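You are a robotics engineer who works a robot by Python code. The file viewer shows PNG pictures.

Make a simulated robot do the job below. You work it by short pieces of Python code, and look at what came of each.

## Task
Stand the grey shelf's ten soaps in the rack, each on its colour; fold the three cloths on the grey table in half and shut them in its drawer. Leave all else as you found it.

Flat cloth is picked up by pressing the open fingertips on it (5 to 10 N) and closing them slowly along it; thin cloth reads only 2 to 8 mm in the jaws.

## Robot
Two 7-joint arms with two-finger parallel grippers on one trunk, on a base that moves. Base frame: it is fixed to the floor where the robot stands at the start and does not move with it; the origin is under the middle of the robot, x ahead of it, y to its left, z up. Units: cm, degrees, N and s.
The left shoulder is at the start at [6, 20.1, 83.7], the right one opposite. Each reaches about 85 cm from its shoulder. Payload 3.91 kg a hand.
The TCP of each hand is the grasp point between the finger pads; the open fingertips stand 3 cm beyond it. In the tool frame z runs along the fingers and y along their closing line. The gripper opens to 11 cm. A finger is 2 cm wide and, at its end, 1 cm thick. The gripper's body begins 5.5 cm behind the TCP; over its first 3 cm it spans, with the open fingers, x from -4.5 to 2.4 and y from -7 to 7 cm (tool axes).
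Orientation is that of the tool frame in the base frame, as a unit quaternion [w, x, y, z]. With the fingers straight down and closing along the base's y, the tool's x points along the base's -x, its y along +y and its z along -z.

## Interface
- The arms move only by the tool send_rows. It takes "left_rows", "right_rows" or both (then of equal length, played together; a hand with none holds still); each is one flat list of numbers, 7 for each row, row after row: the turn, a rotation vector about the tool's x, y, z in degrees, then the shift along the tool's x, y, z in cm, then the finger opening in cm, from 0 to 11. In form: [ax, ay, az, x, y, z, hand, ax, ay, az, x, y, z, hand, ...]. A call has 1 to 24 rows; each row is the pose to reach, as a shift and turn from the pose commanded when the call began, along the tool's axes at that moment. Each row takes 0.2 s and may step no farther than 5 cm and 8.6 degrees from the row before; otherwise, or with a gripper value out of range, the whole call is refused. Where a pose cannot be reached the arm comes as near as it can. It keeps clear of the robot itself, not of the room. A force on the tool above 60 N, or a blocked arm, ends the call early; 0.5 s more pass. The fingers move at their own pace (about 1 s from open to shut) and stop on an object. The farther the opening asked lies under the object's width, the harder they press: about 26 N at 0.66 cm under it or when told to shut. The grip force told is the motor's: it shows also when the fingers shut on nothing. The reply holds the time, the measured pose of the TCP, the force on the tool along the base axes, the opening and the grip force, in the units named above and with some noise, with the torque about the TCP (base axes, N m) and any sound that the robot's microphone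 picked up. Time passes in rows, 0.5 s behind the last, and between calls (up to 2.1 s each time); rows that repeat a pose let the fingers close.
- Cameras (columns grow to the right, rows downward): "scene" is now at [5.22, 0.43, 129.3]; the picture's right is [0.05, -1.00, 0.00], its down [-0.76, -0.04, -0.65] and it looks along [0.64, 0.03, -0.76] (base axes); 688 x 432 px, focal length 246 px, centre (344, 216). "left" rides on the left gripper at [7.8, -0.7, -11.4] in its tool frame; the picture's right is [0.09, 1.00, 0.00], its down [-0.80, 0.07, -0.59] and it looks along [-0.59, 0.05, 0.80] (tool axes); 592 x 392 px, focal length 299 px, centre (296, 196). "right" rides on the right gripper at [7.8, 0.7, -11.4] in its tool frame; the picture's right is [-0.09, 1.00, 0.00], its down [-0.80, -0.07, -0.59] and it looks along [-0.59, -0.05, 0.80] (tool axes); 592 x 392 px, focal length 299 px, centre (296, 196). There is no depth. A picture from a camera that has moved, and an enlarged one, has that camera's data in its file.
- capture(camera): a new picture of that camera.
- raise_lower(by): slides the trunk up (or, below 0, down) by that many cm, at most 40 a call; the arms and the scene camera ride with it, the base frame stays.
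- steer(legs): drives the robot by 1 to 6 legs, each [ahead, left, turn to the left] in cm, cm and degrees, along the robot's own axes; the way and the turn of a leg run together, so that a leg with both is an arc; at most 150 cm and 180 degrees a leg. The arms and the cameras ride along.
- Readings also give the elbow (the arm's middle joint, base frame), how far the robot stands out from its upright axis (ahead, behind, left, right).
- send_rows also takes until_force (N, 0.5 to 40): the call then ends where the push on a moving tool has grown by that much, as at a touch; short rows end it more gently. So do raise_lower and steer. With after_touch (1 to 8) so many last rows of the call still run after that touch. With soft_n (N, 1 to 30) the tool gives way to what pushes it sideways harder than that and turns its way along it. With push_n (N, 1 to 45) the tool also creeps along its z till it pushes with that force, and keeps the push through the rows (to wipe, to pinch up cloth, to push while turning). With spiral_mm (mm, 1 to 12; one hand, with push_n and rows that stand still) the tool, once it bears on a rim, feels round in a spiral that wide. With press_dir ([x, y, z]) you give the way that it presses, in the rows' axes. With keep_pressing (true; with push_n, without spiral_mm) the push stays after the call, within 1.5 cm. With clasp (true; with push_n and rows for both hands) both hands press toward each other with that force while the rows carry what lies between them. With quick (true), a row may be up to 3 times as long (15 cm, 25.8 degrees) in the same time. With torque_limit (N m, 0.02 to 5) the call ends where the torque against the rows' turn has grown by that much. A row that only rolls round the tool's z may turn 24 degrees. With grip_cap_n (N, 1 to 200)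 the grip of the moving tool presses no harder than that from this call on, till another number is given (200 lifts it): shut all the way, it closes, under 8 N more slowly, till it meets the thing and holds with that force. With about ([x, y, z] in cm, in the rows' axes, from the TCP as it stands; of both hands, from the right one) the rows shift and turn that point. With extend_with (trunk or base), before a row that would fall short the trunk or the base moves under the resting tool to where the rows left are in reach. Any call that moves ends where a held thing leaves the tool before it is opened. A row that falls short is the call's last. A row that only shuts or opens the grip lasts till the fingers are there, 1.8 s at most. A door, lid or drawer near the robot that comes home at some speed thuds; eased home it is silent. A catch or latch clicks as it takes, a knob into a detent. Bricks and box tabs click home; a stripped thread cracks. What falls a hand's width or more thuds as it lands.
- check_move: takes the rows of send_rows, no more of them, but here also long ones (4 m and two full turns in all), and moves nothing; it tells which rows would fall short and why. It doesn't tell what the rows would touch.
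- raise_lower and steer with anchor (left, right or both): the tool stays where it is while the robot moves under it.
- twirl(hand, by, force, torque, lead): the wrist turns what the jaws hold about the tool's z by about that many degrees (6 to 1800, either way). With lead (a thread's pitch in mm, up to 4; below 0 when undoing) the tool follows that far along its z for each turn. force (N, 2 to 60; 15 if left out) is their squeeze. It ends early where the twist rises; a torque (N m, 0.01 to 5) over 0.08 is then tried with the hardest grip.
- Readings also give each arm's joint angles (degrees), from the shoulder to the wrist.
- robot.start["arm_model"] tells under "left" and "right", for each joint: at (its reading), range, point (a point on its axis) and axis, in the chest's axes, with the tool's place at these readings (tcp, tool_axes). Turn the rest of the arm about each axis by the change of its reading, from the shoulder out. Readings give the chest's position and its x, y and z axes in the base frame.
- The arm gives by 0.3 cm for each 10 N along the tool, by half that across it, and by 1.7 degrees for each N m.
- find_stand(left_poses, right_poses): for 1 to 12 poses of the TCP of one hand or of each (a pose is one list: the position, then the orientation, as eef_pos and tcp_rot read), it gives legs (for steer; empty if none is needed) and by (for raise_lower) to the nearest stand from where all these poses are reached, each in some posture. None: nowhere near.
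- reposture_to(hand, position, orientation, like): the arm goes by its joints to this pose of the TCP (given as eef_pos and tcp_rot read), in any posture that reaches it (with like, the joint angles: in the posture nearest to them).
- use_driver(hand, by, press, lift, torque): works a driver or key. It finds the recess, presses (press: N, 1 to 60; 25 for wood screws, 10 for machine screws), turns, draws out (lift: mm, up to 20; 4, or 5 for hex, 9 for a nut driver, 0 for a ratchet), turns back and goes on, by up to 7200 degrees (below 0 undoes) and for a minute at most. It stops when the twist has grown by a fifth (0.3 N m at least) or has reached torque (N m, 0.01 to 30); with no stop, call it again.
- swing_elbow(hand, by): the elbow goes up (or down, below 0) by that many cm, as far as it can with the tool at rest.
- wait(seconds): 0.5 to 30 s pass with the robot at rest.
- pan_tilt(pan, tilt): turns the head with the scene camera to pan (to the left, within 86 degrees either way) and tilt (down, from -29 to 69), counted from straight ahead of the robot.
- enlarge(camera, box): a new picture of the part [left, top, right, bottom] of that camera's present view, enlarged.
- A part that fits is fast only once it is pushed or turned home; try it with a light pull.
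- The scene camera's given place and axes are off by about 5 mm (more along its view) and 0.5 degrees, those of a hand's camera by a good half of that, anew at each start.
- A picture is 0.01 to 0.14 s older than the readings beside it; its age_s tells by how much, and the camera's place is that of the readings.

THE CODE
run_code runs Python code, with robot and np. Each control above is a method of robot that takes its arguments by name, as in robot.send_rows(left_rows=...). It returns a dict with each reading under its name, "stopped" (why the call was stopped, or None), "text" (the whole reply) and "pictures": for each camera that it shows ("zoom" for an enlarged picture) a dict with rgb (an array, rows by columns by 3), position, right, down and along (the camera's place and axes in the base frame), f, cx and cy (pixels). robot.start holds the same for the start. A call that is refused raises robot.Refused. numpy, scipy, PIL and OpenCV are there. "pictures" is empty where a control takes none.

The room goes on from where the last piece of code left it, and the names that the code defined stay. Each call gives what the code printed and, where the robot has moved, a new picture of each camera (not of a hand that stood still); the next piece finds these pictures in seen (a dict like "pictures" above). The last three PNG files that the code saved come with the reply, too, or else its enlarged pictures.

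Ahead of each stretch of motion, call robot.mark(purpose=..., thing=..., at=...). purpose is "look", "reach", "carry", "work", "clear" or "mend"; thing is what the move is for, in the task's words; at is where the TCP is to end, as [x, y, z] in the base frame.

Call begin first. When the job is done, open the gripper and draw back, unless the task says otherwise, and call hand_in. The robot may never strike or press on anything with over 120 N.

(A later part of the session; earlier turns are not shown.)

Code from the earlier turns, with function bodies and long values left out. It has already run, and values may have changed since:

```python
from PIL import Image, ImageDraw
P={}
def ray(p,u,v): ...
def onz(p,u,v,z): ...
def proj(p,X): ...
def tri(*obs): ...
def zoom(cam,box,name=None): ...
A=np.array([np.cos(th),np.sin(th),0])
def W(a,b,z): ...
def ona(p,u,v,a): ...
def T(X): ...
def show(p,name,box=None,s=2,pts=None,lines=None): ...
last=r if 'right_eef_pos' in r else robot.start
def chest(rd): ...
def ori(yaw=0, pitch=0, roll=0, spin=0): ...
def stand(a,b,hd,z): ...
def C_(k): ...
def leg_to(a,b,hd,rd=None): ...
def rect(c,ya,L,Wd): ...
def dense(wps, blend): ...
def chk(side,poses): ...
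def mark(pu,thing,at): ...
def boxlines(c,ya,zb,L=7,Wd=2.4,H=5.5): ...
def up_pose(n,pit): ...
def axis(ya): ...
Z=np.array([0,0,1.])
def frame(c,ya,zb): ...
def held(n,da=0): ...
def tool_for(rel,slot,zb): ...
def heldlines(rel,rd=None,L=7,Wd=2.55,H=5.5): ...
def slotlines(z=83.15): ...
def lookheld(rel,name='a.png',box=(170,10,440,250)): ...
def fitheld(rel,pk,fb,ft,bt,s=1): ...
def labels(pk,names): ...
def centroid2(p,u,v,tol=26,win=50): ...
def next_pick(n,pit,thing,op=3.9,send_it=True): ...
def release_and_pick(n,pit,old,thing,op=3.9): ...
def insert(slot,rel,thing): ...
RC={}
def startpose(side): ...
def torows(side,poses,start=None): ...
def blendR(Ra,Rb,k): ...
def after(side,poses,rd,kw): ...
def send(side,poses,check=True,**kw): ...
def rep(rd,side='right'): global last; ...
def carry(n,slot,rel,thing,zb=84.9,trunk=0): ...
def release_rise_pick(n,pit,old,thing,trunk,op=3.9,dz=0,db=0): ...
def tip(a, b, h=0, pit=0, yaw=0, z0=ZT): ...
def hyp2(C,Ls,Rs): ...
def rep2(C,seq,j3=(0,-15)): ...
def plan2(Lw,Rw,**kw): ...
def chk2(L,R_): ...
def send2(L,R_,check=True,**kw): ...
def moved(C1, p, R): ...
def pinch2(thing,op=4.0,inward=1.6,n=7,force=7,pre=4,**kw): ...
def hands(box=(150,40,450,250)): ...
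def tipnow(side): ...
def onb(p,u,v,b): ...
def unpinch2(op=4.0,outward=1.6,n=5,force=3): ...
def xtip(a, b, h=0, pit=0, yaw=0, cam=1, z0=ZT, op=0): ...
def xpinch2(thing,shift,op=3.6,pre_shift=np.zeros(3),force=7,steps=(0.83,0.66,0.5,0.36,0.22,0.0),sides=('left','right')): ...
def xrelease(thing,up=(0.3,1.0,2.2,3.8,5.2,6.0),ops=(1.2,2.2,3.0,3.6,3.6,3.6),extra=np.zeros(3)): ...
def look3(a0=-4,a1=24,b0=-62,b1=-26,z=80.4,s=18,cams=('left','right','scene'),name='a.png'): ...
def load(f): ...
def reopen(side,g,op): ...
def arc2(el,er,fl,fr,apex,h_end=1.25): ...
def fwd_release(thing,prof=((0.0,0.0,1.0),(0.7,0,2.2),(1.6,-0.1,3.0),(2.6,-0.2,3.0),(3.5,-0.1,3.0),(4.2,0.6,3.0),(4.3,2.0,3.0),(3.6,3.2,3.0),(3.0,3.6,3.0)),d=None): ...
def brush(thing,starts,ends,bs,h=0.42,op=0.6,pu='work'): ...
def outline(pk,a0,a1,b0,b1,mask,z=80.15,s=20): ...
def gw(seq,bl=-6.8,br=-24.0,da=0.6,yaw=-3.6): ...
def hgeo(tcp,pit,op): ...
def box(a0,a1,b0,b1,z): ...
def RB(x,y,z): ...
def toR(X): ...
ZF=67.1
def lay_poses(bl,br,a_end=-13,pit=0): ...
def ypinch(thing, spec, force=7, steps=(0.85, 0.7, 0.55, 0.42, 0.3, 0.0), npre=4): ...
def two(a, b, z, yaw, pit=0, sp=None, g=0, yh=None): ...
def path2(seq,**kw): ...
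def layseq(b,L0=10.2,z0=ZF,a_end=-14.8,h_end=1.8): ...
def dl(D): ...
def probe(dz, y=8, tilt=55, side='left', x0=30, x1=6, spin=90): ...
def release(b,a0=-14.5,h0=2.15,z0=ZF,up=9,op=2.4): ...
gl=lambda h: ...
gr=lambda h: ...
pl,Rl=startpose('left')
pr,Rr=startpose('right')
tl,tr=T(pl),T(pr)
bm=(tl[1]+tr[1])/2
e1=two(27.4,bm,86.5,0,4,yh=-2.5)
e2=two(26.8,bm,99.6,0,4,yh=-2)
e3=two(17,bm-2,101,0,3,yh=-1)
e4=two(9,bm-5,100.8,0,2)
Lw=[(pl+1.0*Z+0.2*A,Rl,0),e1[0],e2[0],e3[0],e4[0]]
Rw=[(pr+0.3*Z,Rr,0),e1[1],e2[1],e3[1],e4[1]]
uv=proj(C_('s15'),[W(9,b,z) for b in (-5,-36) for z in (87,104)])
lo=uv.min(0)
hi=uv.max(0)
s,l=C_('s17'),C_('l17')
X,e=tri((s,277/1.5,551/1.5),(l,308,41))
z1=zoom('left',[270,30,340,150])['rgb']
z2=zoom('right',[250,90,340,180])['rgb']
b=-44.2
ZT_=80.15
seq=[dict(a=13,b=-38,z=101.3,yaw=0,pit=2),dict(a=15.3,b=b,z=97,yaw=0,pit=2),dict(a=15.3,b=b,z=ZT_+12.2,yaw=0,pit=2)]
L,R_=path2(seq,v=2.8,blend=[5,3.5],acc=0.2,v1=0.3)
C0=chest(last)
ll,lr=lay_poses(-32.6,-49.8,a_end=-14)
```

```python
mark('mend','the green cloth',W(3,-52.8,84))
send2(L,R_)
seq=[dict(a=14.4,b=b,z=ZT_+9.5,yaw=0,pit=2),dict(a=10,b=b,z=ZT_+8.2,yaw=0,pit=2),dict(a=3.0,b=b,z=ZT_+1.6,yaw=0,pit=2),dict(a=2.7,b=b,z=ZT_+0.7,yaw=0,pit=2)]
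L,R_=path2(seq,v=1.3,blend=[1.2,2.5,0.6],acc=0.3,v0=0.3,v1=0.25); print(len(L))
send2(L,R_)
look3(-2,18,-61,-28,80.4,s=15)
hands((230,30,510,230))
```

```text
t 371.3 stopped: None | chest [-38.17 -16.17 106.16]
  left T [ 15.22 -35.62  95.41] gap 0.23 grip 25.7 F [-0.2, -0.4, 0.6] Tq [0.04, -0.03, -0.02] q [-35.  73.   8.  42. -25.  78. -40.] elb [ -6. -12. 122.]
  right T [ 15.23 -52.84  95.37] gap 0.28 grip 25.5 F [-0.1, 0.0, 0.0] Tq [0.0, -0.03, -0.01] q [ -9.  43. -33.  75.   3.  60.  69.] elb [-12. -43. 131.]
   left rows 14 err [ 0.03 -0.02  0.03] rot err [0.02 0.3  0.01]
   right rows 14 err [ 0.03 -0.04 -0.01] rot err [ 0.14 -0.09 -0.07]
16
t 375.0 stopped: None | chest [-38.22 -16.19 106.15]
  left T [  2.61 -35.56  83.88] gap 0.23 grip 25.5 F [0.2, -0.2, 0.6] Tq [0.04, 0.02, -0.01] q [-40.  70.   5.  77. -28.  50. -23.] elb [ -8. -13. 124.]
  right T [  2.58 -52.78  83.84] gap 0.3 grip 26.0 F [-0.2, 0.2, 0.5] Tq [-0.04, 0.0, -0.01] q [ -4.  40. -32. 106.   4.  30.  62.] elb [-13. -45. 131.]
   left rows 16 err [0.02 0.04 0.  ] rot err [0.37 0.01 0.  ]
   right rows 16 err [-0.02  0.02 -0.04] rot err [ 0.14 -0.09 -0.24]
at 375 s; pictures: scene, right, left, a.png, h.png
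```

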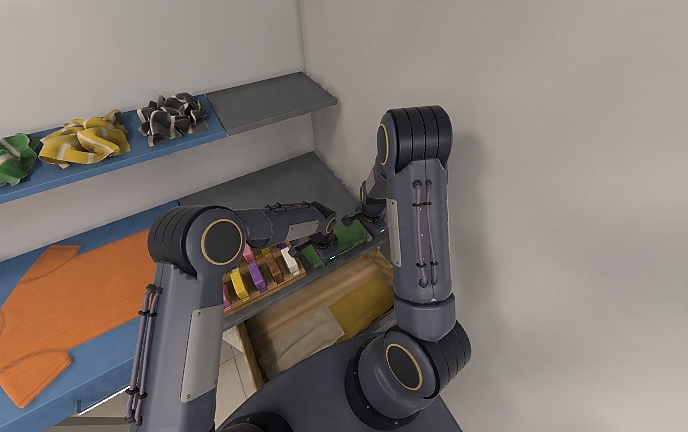

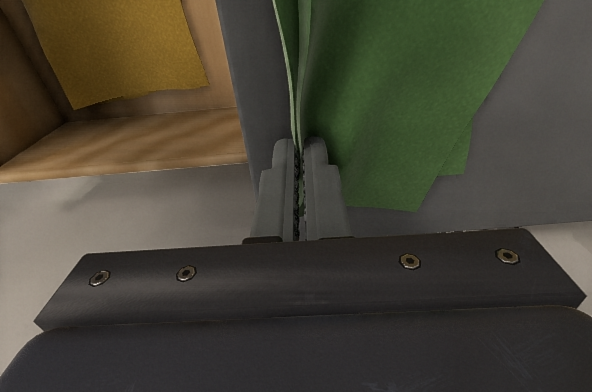

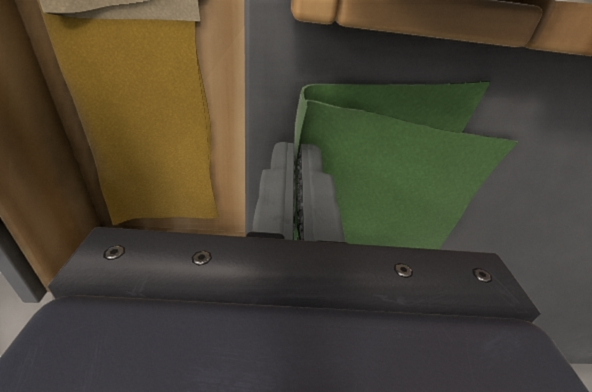

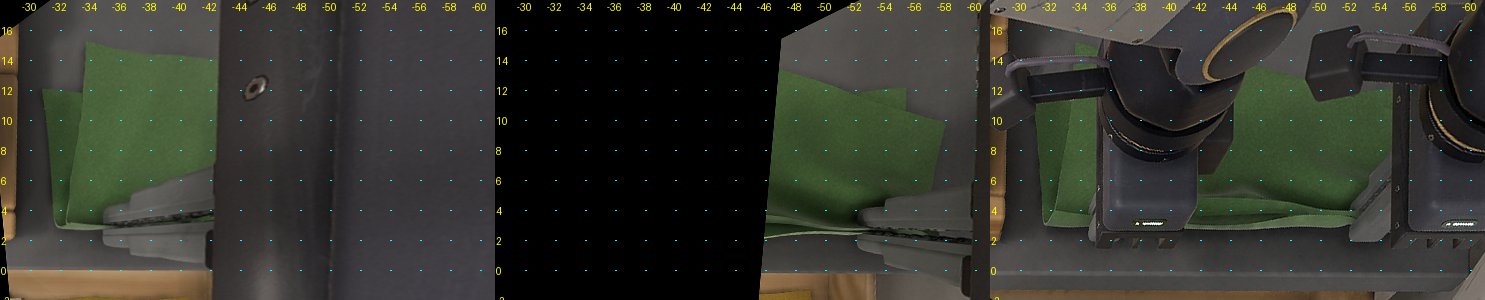

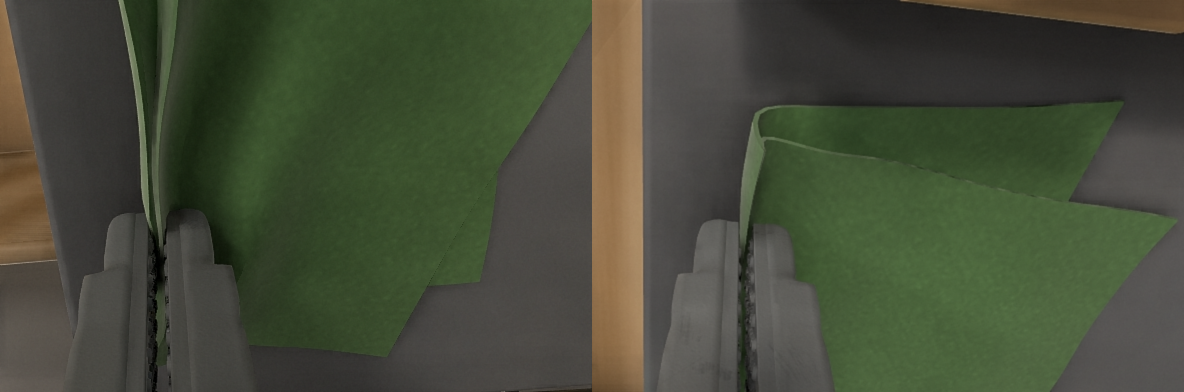

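```python
t0=tipnow('left'); print(t0)
an=t0[0]-0.12; bn=t0[1]
def lp(op,h,yaw):
    y=np.radians(yaw); return (*xtip(an-0.08+op/2*np.cos(y),bn+op/2*np.sin(y),h,2,yaw),op)
L=[lp(0.9,0.7,-1)[:2]+(1.3,),lp(1.3,0.8,-3)[:2]+(2.0,),lp(2.0,0.95,-6)[:2]+(2.7,),lp(2.7,1.0,-8.5)[:2]+(3.15,),lp(3.1,0.95,-10)[:2]+(3.15,),lp(3.1,0.6,-10)[:2]+(3.15,),lp(3.1,0.3,-10)[:2]+(3.15,)]
L[0]=lp(0.3,0.7,-1)[:2]+(1.3,)
print(chk('left',L))
mark('mend','the green cloth',L[-1][0])
send('left',L)
z1=zoom('left',[220,40,540,250])['rgb']; Image.fromarray(z1).resize((1184,784),Image.BICUBIC).save('c.png')
look3(-2,18,-46,-28,80.4,s=28,cams=('left',))
```

```text
[  2.7  -35.56  80.88]
every row is in reach
t 377.0 stopped: None | chest [-38.22 -16.19 106.16]
  left T [  3.87 -35.79  83.51] gap 3.15 grip 0.0 F [0.0, -0.3, 0.5] Tq [0.02, 0.02, 0.0] q [-38.  71.   7.  74. -30.  51. -33.] elb [ -7. -13. 123.]
   left rows 7 err [-0.05  0.02  0.03] rot err [ 0.22  0.15 -0.17]
at 377 s; pictures: scene, left, c.png, a.png
```

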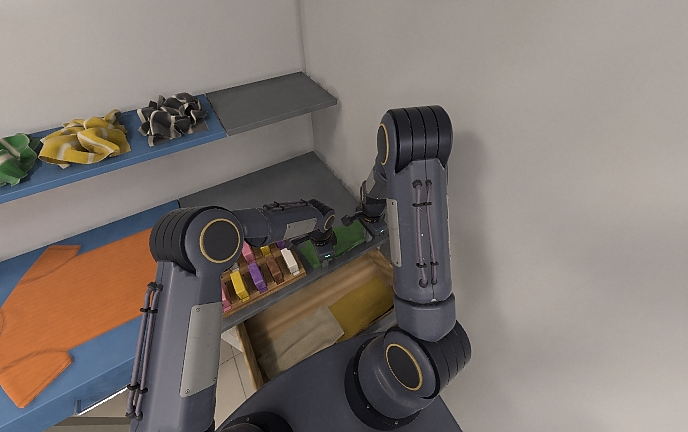

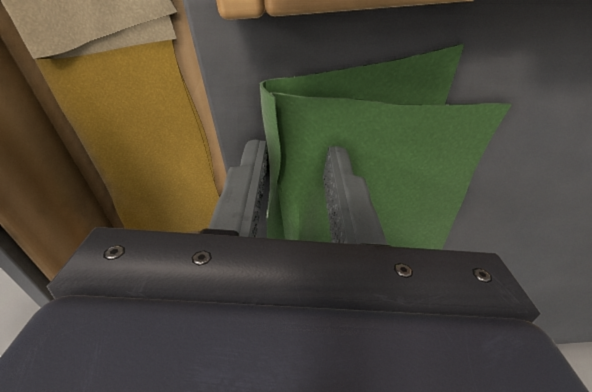

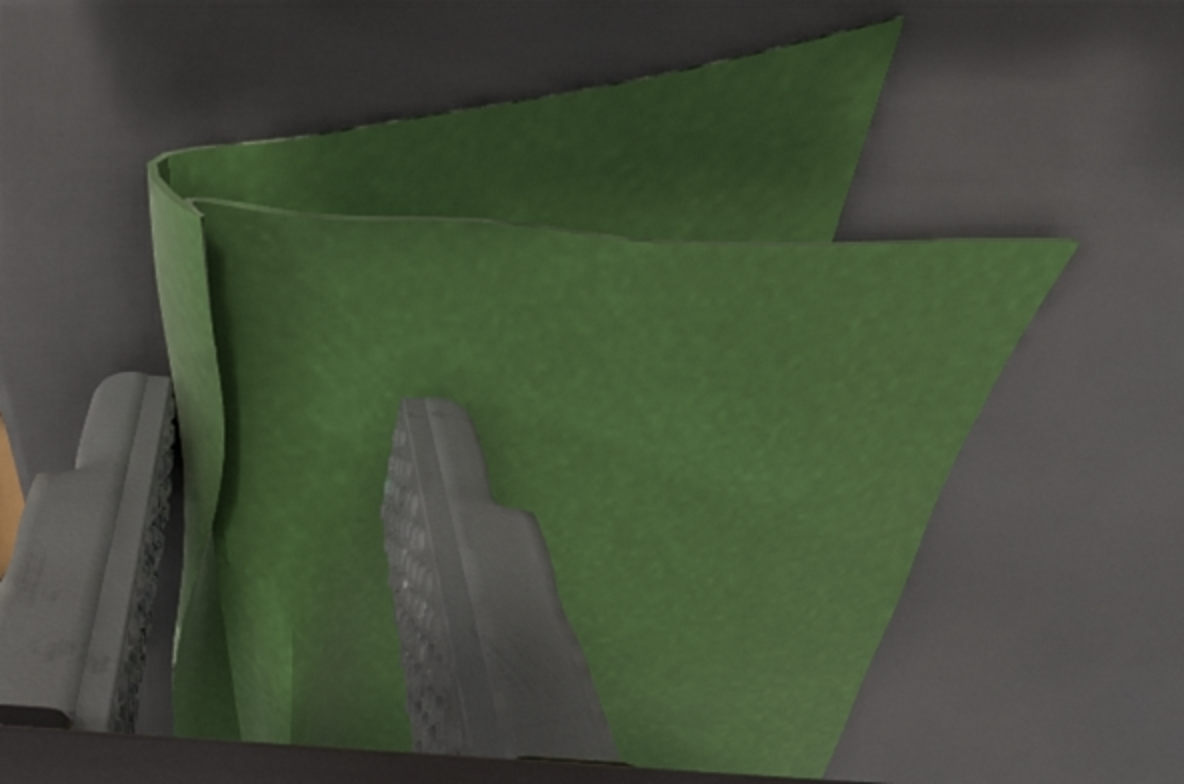

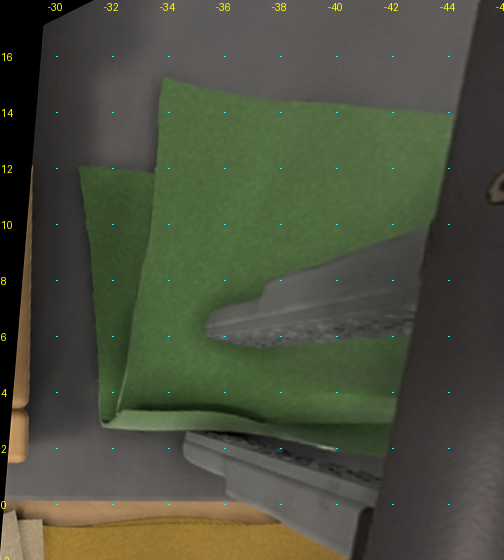

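```python
ypinch('the green cloth',{'left':(3.15,-1.65*axis(-10))},steps=(0.85,0.7,0.56,0.43,0.0))
z1=zoom('left',[220,40,540,250])['rgb']; Image.fromarray(z1).resize((1184,784),Image.BICUBIC).save('c.png')
look3(-2,18,-61,-28,80.4,s=15)
```

```text
t 379.9 stopped: None | chest [-38.25 -16.17 106.16]
  left T [  2.46 -35.59  83.19] gap 0.72 grip 22.6 F [2.5, -0.7, 8.8] Tq [0.07, -0.12, 0.01] q [-40.  70.   7.  77. -30.  49. -30.] elb [ -8. -13. 124.]
   left rows 11 err [ 0.22 -0.09 -0.32] rot err [-0.57  0.03 -0.13]
at 380 s; pictures: scene, left, c.png, a.png
```

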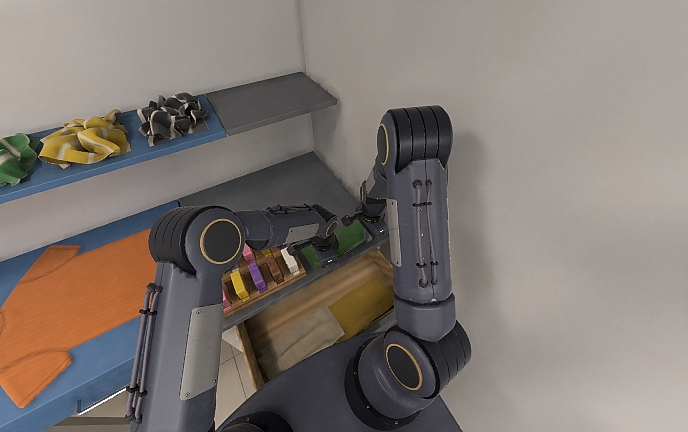

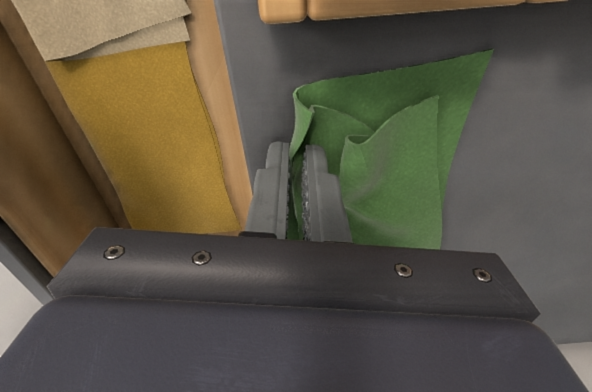

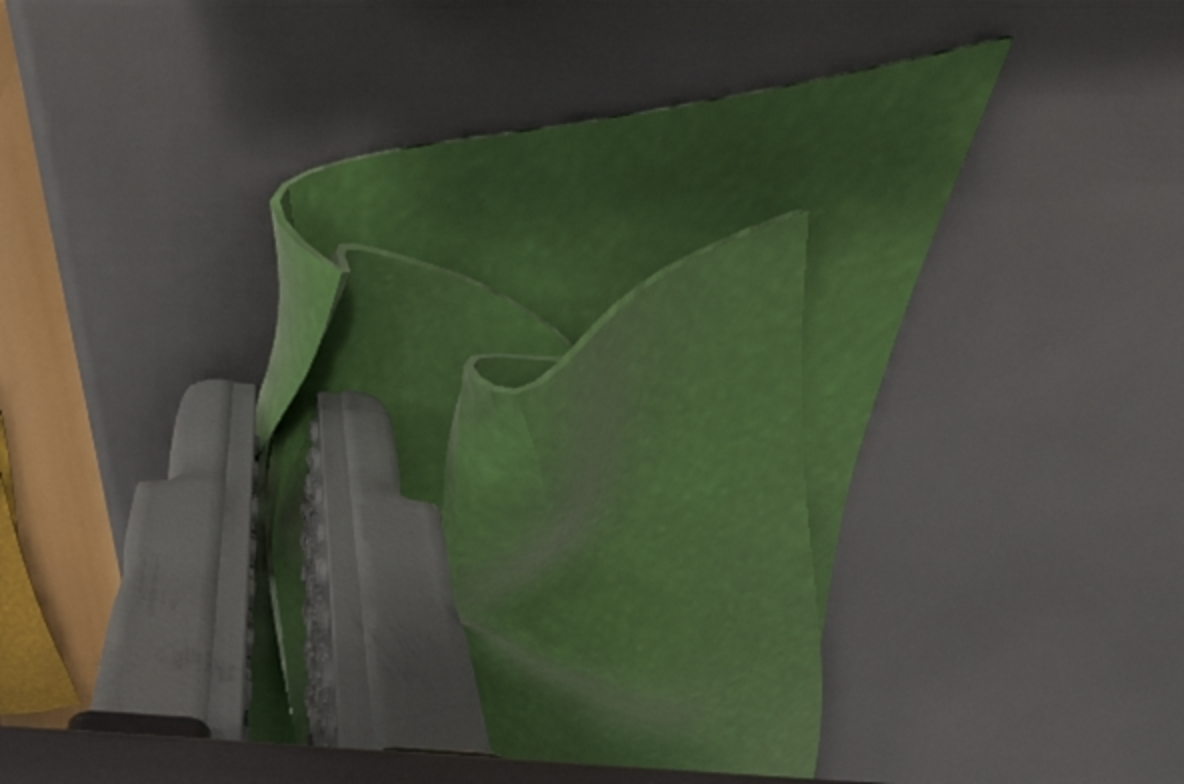

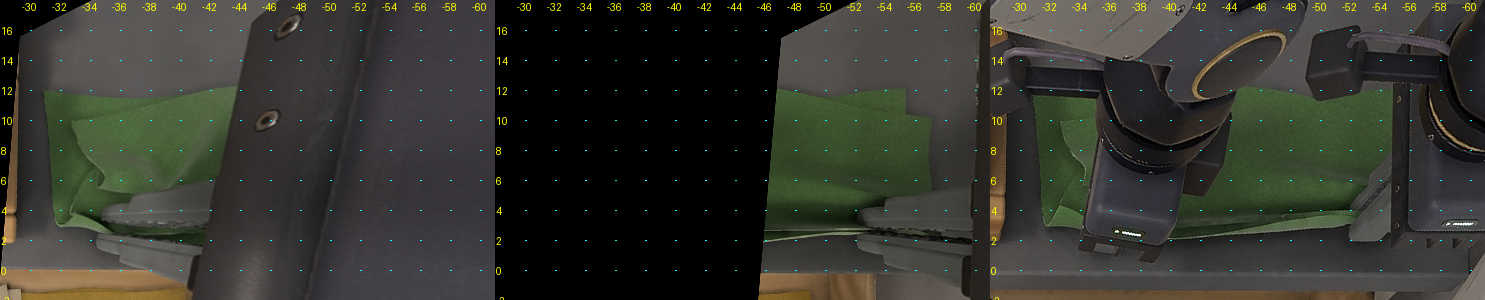

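```python
pl,Rl=startpose('left'); pr,Rr=startpose('right'); tl,tr=T(pl),T(pr)
span=17.25; bm=(tl[1]+tr[1])/2
e1=two(3.2,bm,85,0,2); e2=two(3.4,bm,92.8,0,2)
Lw=[(pl+0.9*Z+0.1*A,Rl,0),(e1[0][0],ori(-6,2,0,90),0),e2[0]]; Rw=[(pr+0.35*Z,Rr,0),e1[1],e2[1]]
L,R_=plan2(Lw,Rw,v=2.0,blend=[0.4,2],acc=0.15,v0=0.08); print(len(L),chk2(L,R_))
mark('carry','the green cloth',W(-2.5,-49.8,82.4))
send2(L,R_)
uv=proj(C_('s15'),[W(3.4,b,z) for b in (-28,-59) for z in (79,96)]); lo=uv.min(0); hi=uv.max(0)
zoom('scene',[int(lo[0]),int(lo[1]),int(hi[0]),int(hi[1])],'s19'); show(P['s19'],'a.png',s=1.5)
P['l19']=robot.capture(camera='left')['pictures']['left']
hands((200,0,400,200))
```

```text
12 every row is in reach
t 382.8 stopped: None | chest [-38.24 -16.17 106.16]
  left T [  3.07 -35.52  95.51] gap 0.3 grip 10.3 F [0.5, -2.0, -0.1] Tq [-0.03, 0.01, -0.02] q [-42.  59.   8.  74. -24.  64. -26.] elb [-10. -10. 129.]
  right T [  3.28 -52.81  95.79] gap 0.28 grip 26.1 F [-0.8, 2.1, -0.4] Tq [0.02, -0.07, 0.0] q [-16.  26. -39. 102.  -3.  49.  69.] elb [-20. -44. 136.]
   left rows 12 err [-0.23  0.03 -0.32] rot err [ 0.06 -0.18  0.09]
   right rows 12 err [-0.01 -0.01 -0.04] rot err [0.11 0.22 0.25]
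at 383 s; pictures: scene, right, left, a.png, h.png
```

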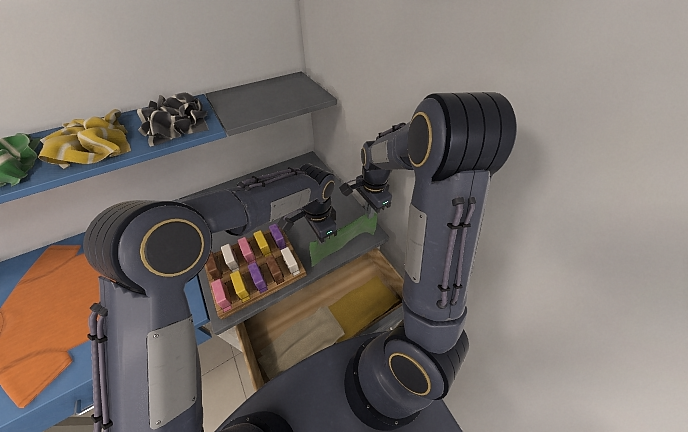

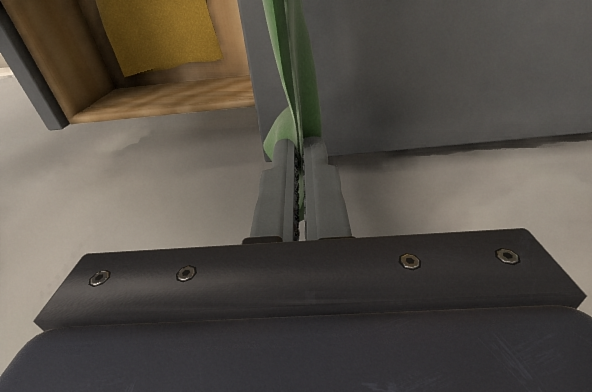

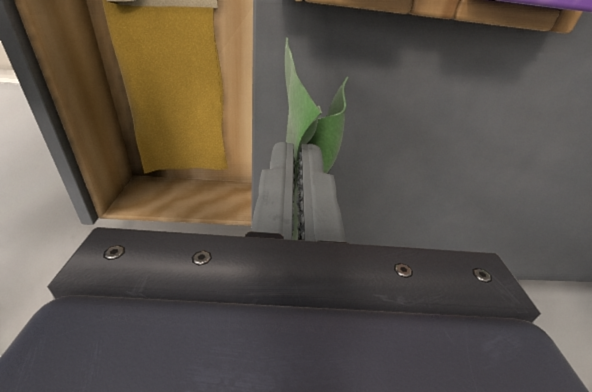

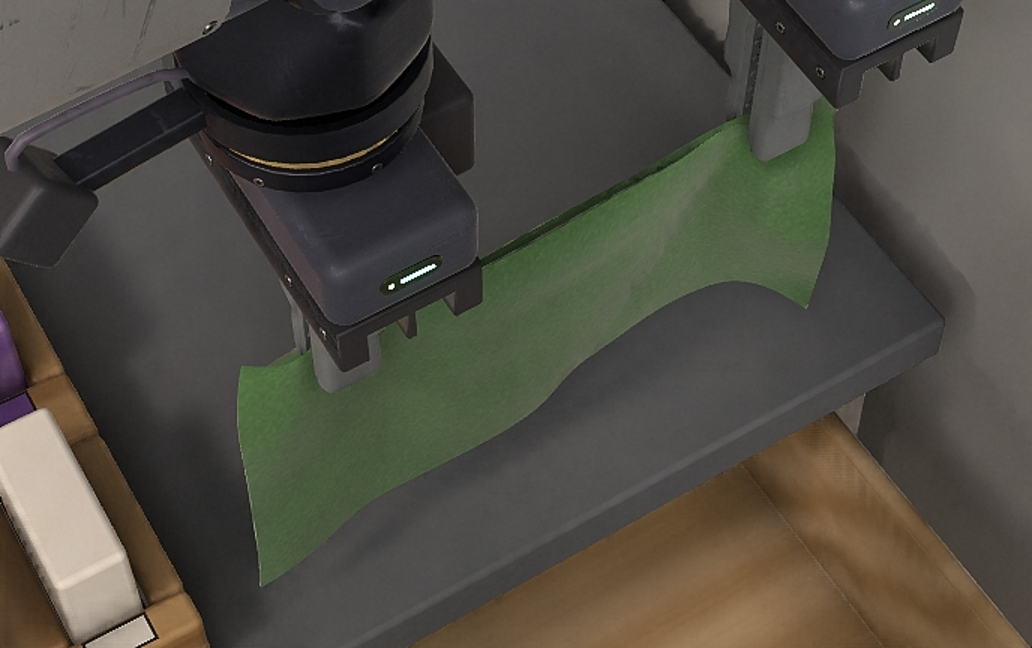

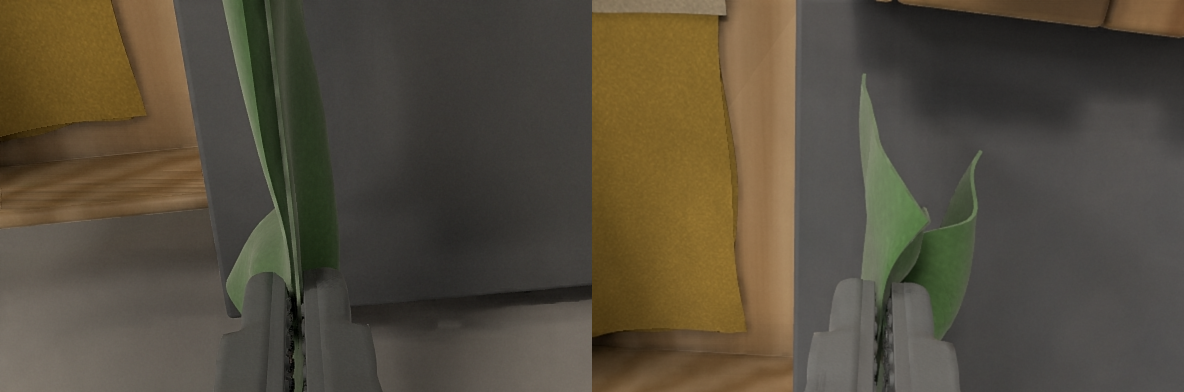

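```python
l=C_('l19'); o,d=ray(l,347,77); tp=W(*tipnow('left'))
for z in (86,85,84,83): X=onz(l,347,77,z); print(T(X).round(1),round(np.linalg.norm(X-tp),1))
X,e=tri((C_('s19'),261/1.5,587/1.5),(l,287,38)); print('near left',T(X),e)
rep(robot.steer(legs=[leg_to(-46.7,-16.2,-4)]),'both'); RC.clear()
span=16.9; b=-41.35
seq=[dict(a=-4.8,b=b-0.6,z=89,yaw=0,pit=1),dict(a=-4.5,b=b,z=83,yaw=0),dict(a=-2.4,b=b,z=78.6,yaw=0)]
L,R_=path2(seq,v=2.2,blend=[3,3],acc=0.2); print(len(L),chk2(L,R_))
send2(L,R_)
P['s20']=robot.capture(camera='scene')['pictures']['scene']
uv=proj(C_('s20'),[W(-2.4,b_,z) for b_ in (-26,-56) for z in (66,82)]); lo=uv.min(0); hi=uv.max(0)
zoom('scene',[int(lo[0])-5,int(lo[1])-5,int(hi[0])+5,int(hi[1])+5],'s20'); show(P['s20'],'a.png',s=1.5)
for c in ('left','right'): P[c[0]+'20']=robot.capture(camera=c)['pictures'][c]
hands((200,0,400,200))
```

```text
[  6.8 -32.6  86. ] 8.0
[  7.  -32.9  85. ] 8.8
[  7.2 -33.1  84. ] 9.7
[  7.5 -33.4  83. ] 10.7
near left [  2.66 -31.17  82.13] [0.05, 0.05]
t 385.9 stopped: None | chest [-46.61 -16.23 106.16]
  left T [ -5.27 -35.5   95.5 ] gap 0.3 grip 10.8 F [0.6, -2.0, 0.2] Tq [-0.04, 0.02, -0.01] q [-42.  59.   8.  74. -25.  64. -26.] elb [-19. -10. 129.]
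  right T [ -5.03 -52.78  95.79] gap 0.28 grip 25.8 F [-0.4, 1.9, -0.3] Tq [0.04, -0.02, 0.0] q [-16.  26. -39. 102.  -3.  49.  69.] elb [-28. -44. 136.]
11 every row is in reach
t 388.5 stopped: None | chest [-46.51 -16.22 106.16]
  left T [ -2.34 -32.91  81.57] gap 0.3 grip 10.7 F [0.1, -0.3, 0.3] Tq [0.02, 0.01, -0.01] q [-35.  72.   5.  74. -28.  50. -28.] elb [-14. -12. 122.]
  right T [ -2.41 -49.79  81.55] gap 0.28 grip 26.0 F [-0.1, 0.3, 0.0] Tq [-0.04, -0.05, 0.0] q [ -7.  47. -31. 100.   5.  32.  68.] elb [-18. -43. 129.]
   left rows 11 err [ 0.06 -0.01 -0.03] rot err [ 0.02 -0.16 -0.07]
   right rows 11 err [-0.01  0.01 -0.05] rot err [-0.07 -0.09  0.25]
at 389 s; pictures: scene, right, left, a.png, h.png
```

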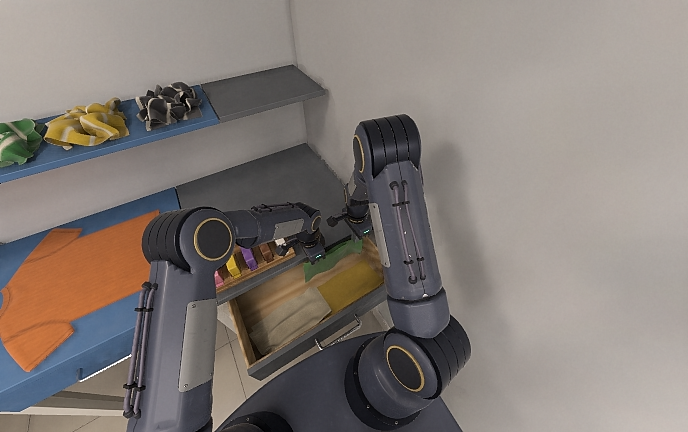

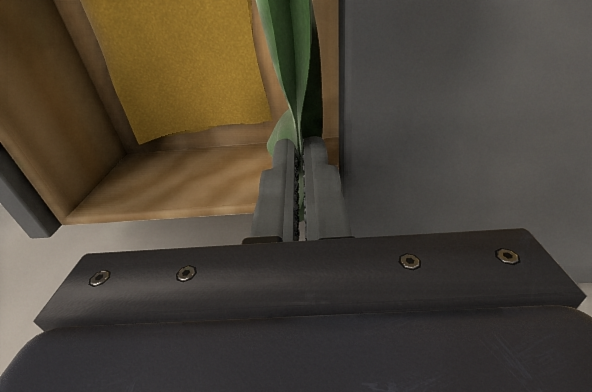

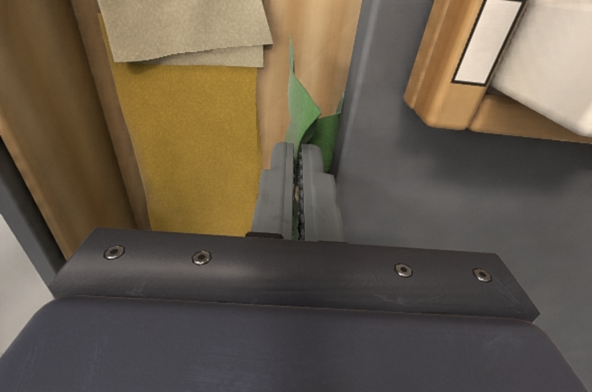

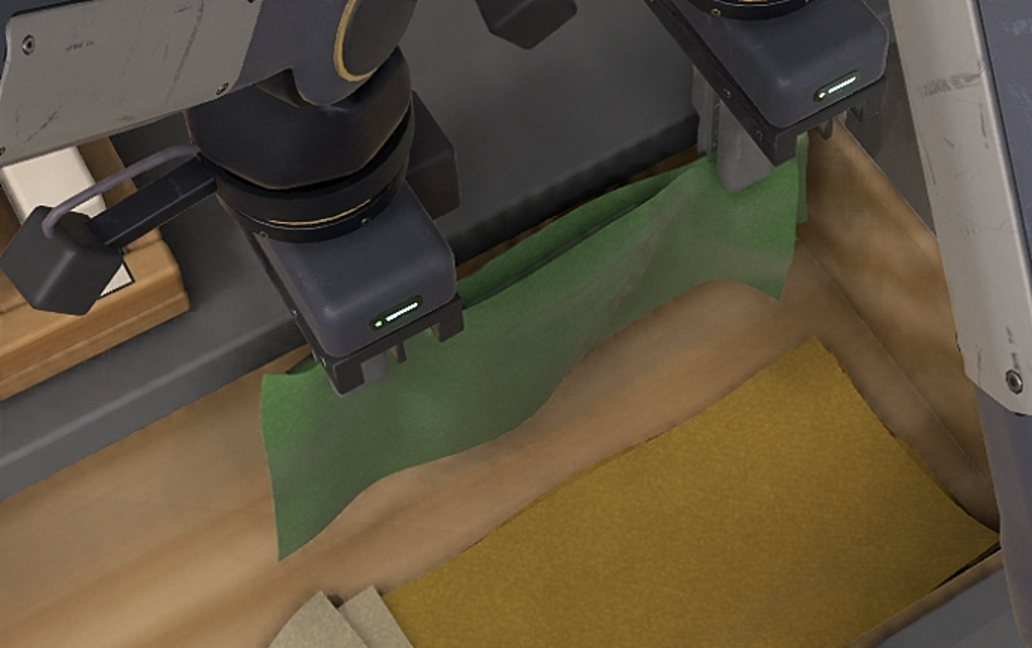

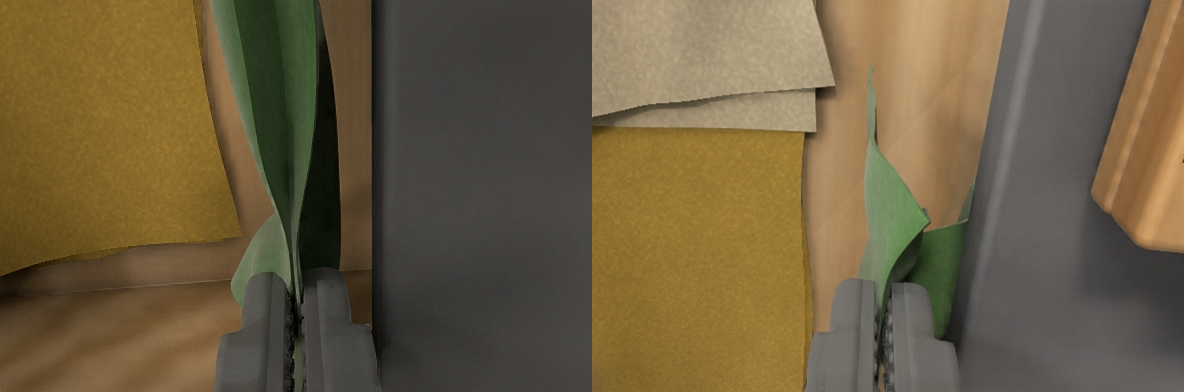

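```python
seq=[dict(a=-2.5,b=b,z=ZF+9.4,yaw=0),dict(a=-6.7,b=b,z=ZF+8.1,yaw=0),dict(a=-13.3,b=b,z=ZF+2.15,yaw=0)]
L,R_=path2(seq,v=1.25,blend=[1.2,2.5],acc=0.3,v1=0.25); print(len(L))
mark('carry','the green cloth',R_[-1][0])
send2(L,R_)
hands((200,20,520,240))
look3(-21,2,-57,-25,ZF+0.8,s=15,cams=('left','right'))
```

```text
15
t 393.0 stopped: None | chest [-46.56 -16.24 106.16]
  left T [-13.24 -32.92  72.23] gap 0.3 grip 11.3 F [0.1, -0.3, 0.2] Tq [0.02, 0.01, -0.01] q [-44.  80.   0.  88. -30.  30. -14.] elb [-17. -18. 120.]
  right T [-13.29 -49.85  72.29] gap 0.28 grip 25.7 F [0.3, 0.2, -0.1] Tq [-0.02, 0.0, 0.0] q [  7.  53. -24. 117.   6.   5.  60.] elb [-16. -48. 124.]
   left rows 15 err [ 0.06 -0.02 -0.02] rot err [ 0.02 -0.16 -0.07]
   right rows 15 err [ 0.01 -0.05  0.04] rot err [-0.16 -0.02 -0.32]
at 393 s; pictures: scene, right, left, h.png, a.png
```

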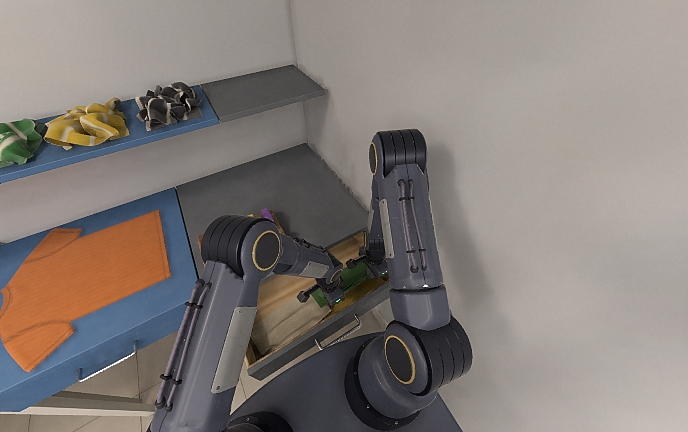

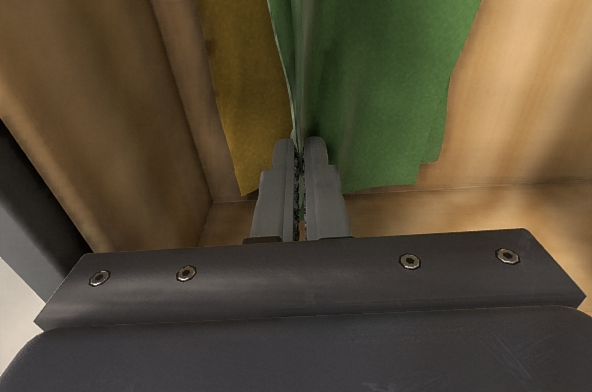

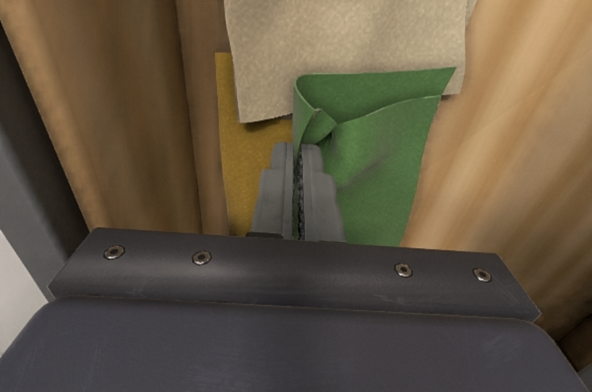

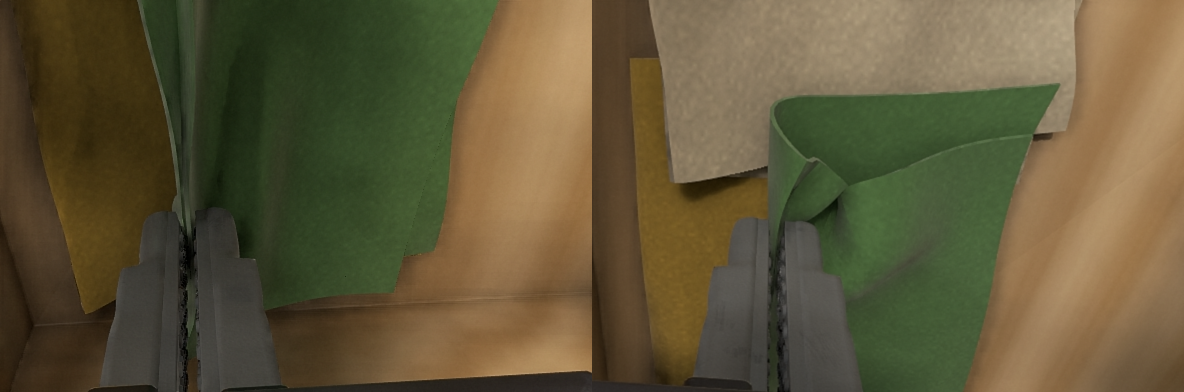

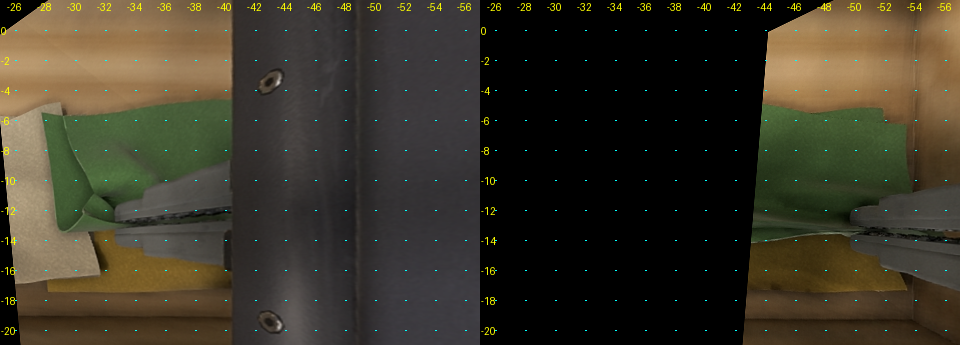

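```python
a0=-13.3; op=2.2
seq=[(a0-0.3,2.2,1.4),(a0-0.7,2.25,op),(a0-1.3,2.35,op),(a0-2.0,2.45,op),(a0-2.7,2.5,op),(a0-3.1,2.6,op),(a0-3.25,3.2,op),(a0-3.25,4.8,op),(a0-3.1,7.2,2.4),(a0-2.8,10,2.6),(a0-2.5,12.5,2.8),(a0-2.3,14.2,2.8),(a0-2.2,15,2.8)]
Ws=[two(a,b,ZF+h,0,g=g) for a,h,g in seq]; L,R_=[w[0] for w in Ws],[w[1] for w in Ws]
print(chk2(L,R_))
mark('clear','the green cloth',R_[-1][0])
send2(L,R_)
look3(-21,0,-57,-24,ZF+1.0,s=15)
hands((220,0,460,200))
```

```text
every row is in reach
t 396.2 stopped: None | chest [-46.6  -16.23 106.16]
  left T [-15.55 -33.    85.13] gap 2.9 grip 0.1 F [0.2, 0.0, 0.1] Tq [-0.01, 0.03, -0.01] q [-48.  61.   5.  96. -26.  42. -14.] elb [-21. -13. 129.]
  right T [-15.46 -49.83  85.11] gap 2.88 grip 0.0 F [0.0, 0.1, -0.3] Tq [-0.02, -0.02, 0.0] q [-12.  31. -40. 126.   2.  22.  62.] elb [-26. -44. 135.]
   left rows 13 err [-0.05 -0.1   0.03] rot err [0.   0.   0.09]
   right rows 13 err [ 0.04 -0.03  0.01] rot err [ 0.18 -0.15 -0.4 ]
at 396 s; pictures: scene, right, left, a.png, h.png
```

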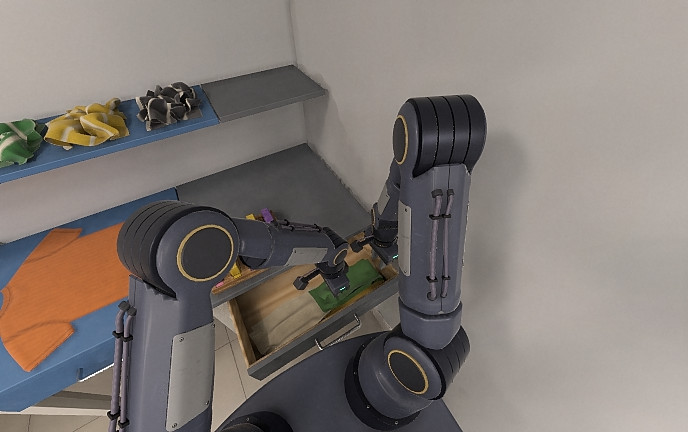

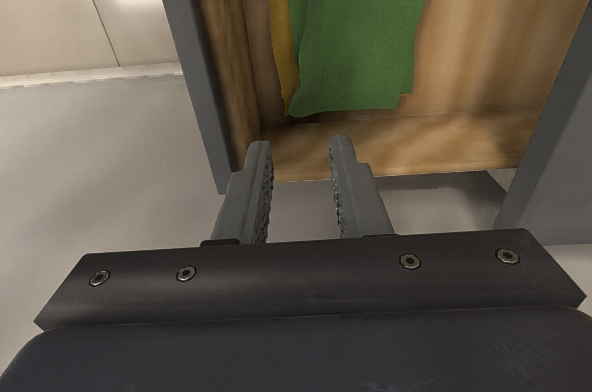

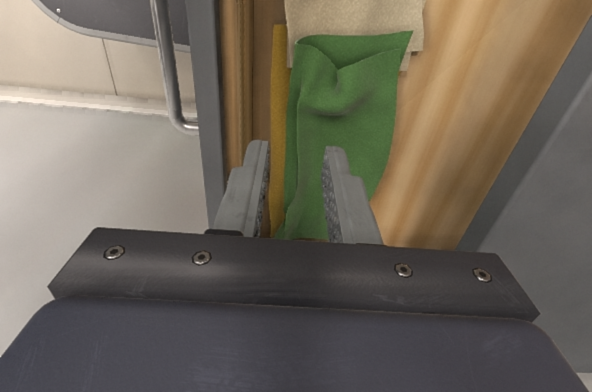

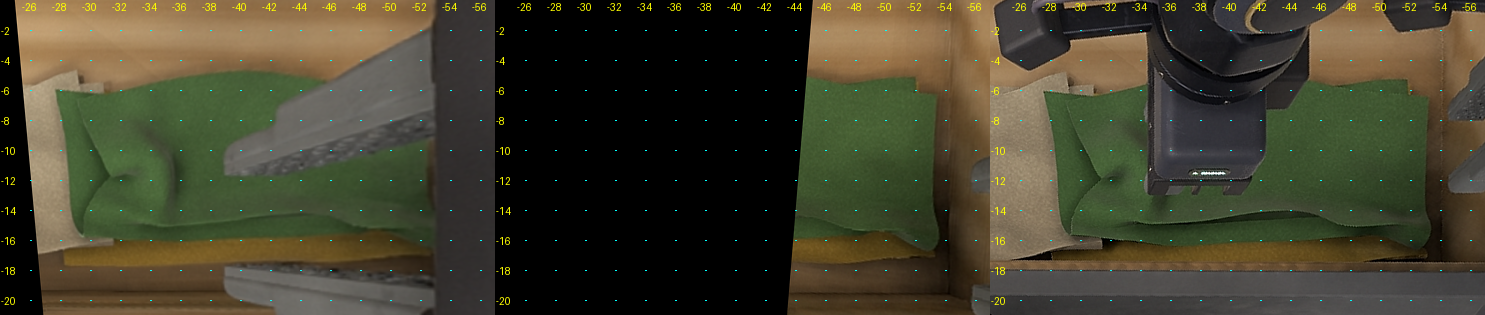

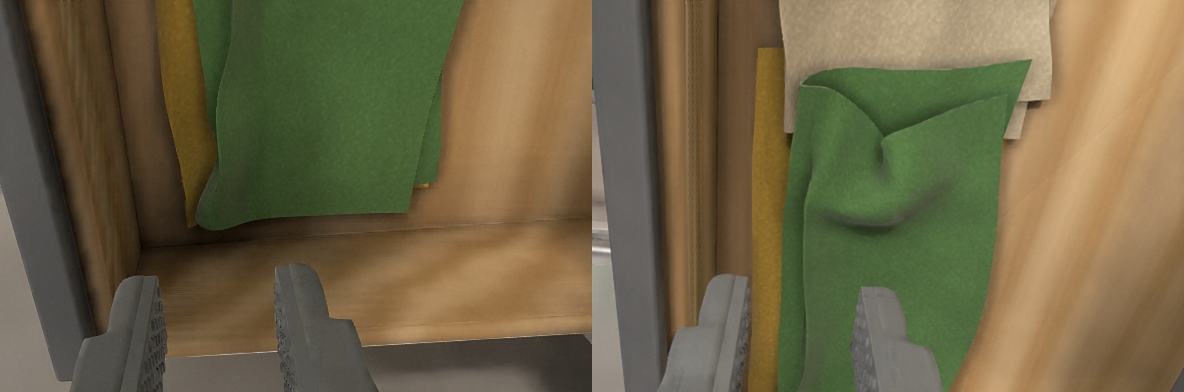

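```python
zoom('left',[270,15,430,135],'l21'); zoom('scene',[300,268,365,318],'s21')
show(P['l21'],'a.png',s=2); show(P['s21'],'b.png',s=1.7)
```

```text
at 396 s; pictures: a.png, b.png
```

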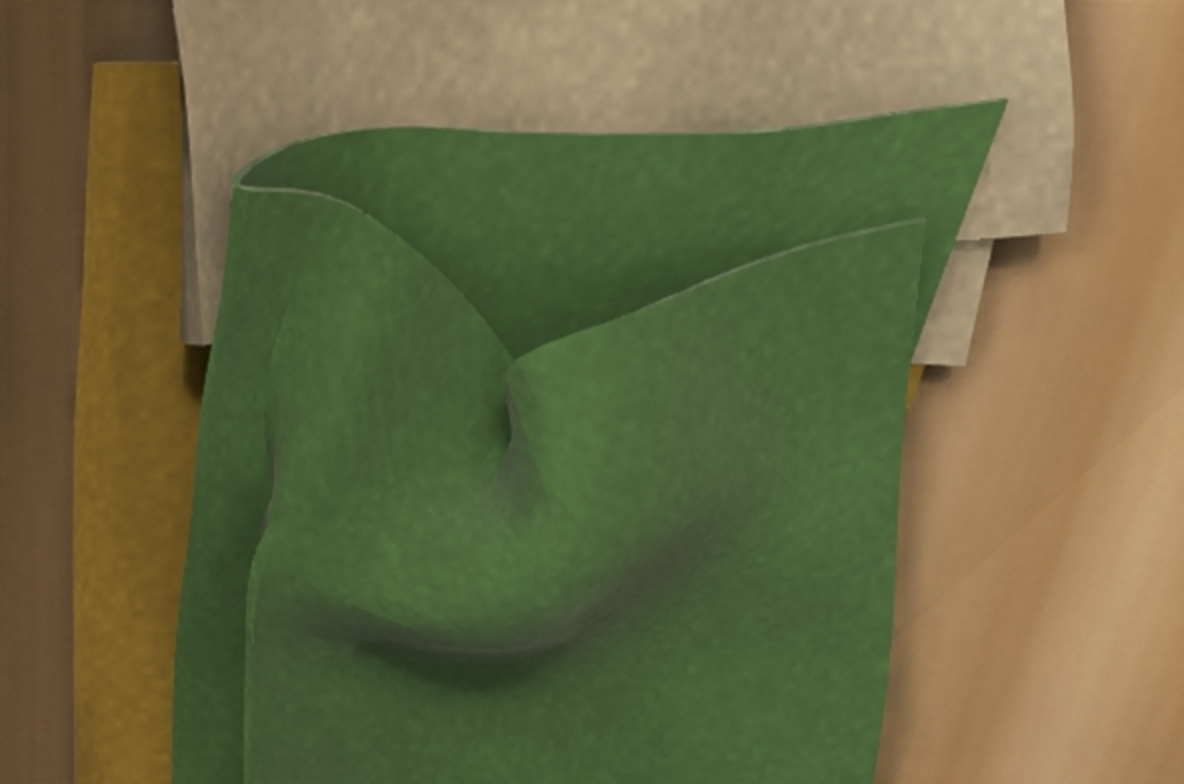

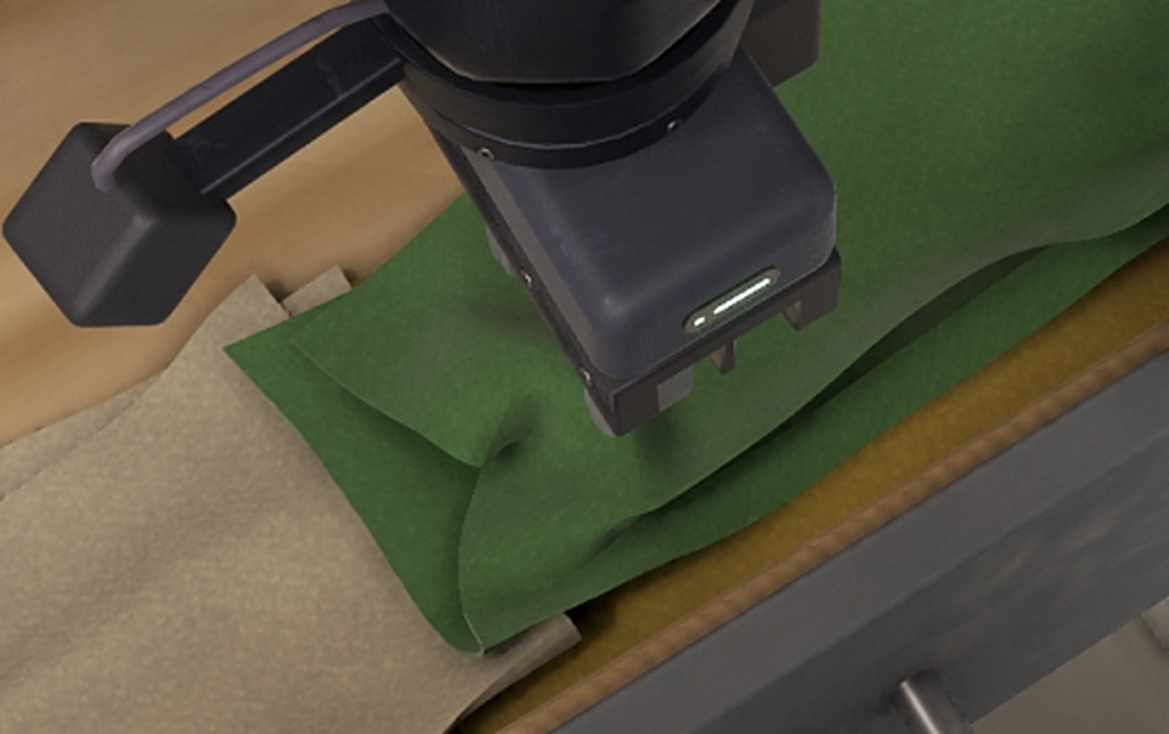

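```python
l,s=C_('l21'),C_('s21')
for n,a_,b_ in (('base corner',(1007,99),(224,350)),('top corner',(923,220),(293,343)),('tuck',(514,359),(481,468)),('fold end',(236,185),(481,653)),('beige top corner',(1067,232),(254,275)),('beige base corner',(966,366),(340,265)),('beige fold end',(184,344),(581,640))):
    X,e=tri((l,a_[0]/2,a_[1]/2),(s,b_[0]/1.7,b_[1]/1.7)); print(n,T(X),e)
# upper ridge of the fold: same a,z seen from both cameras
for z in (68.5,69,69.5,70,70.5,71):
    print(z,T(onz(l,248/2,640/2,z)).round(1),T(onz(s,680/1.7,495/1.7,z)).round(1),'| bump',T(onz(l,480/2,650/2,z)).round(1))
```

```text
base corner [ -5.41 -27.76  66.5 ] [0.05, 0.05]
top corner [ -6.19 -29.28  66.69] [0.07, 0.07]
tuck [-11.63 -31.52  67.4 ] [0.0, 0.0]
fold end [-15.78 -29.37  68.64] [0.09, 0.09]
beige top corner [ -4.45 -29.16  67.45] [0.06, 0.06]
beige base corner [ -4.96 -31.17  66.58] [0.05, 0.05]
beige fold end [-16.34 -31.63  67.43] [0.11, 0.11]
68.5 [-15.  -35.5  68.5] [-15.  -35.   68.5] | bump [-11.6 -35.4  68.5]
69 [-15.1 -35.3  69. ] [-15.2 -34.9  69. ] | bump [-11.7 -35.2  69. ]
69.5 [-15.1 -35.2  69.5] [-15.4 -34.8  69.5] | bump [-11.8 -35.   69.5]
70 [-15.1 -35.   70. ] [-15.5 -34.7  70. ] | bump [-11.8 -34.8  70. ]
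70.5 [-15.1 -34.8  70.5] [-15.7 -34.7  70.5] | bump [-11.9 -34.6  70.5]
71 [-15.1 -34.6  71. ] [-15.9 -34.6  71. ] | bump [-12.  -34.4  71. ]
at 396 s; pictures: none, as the robot has not moved
```

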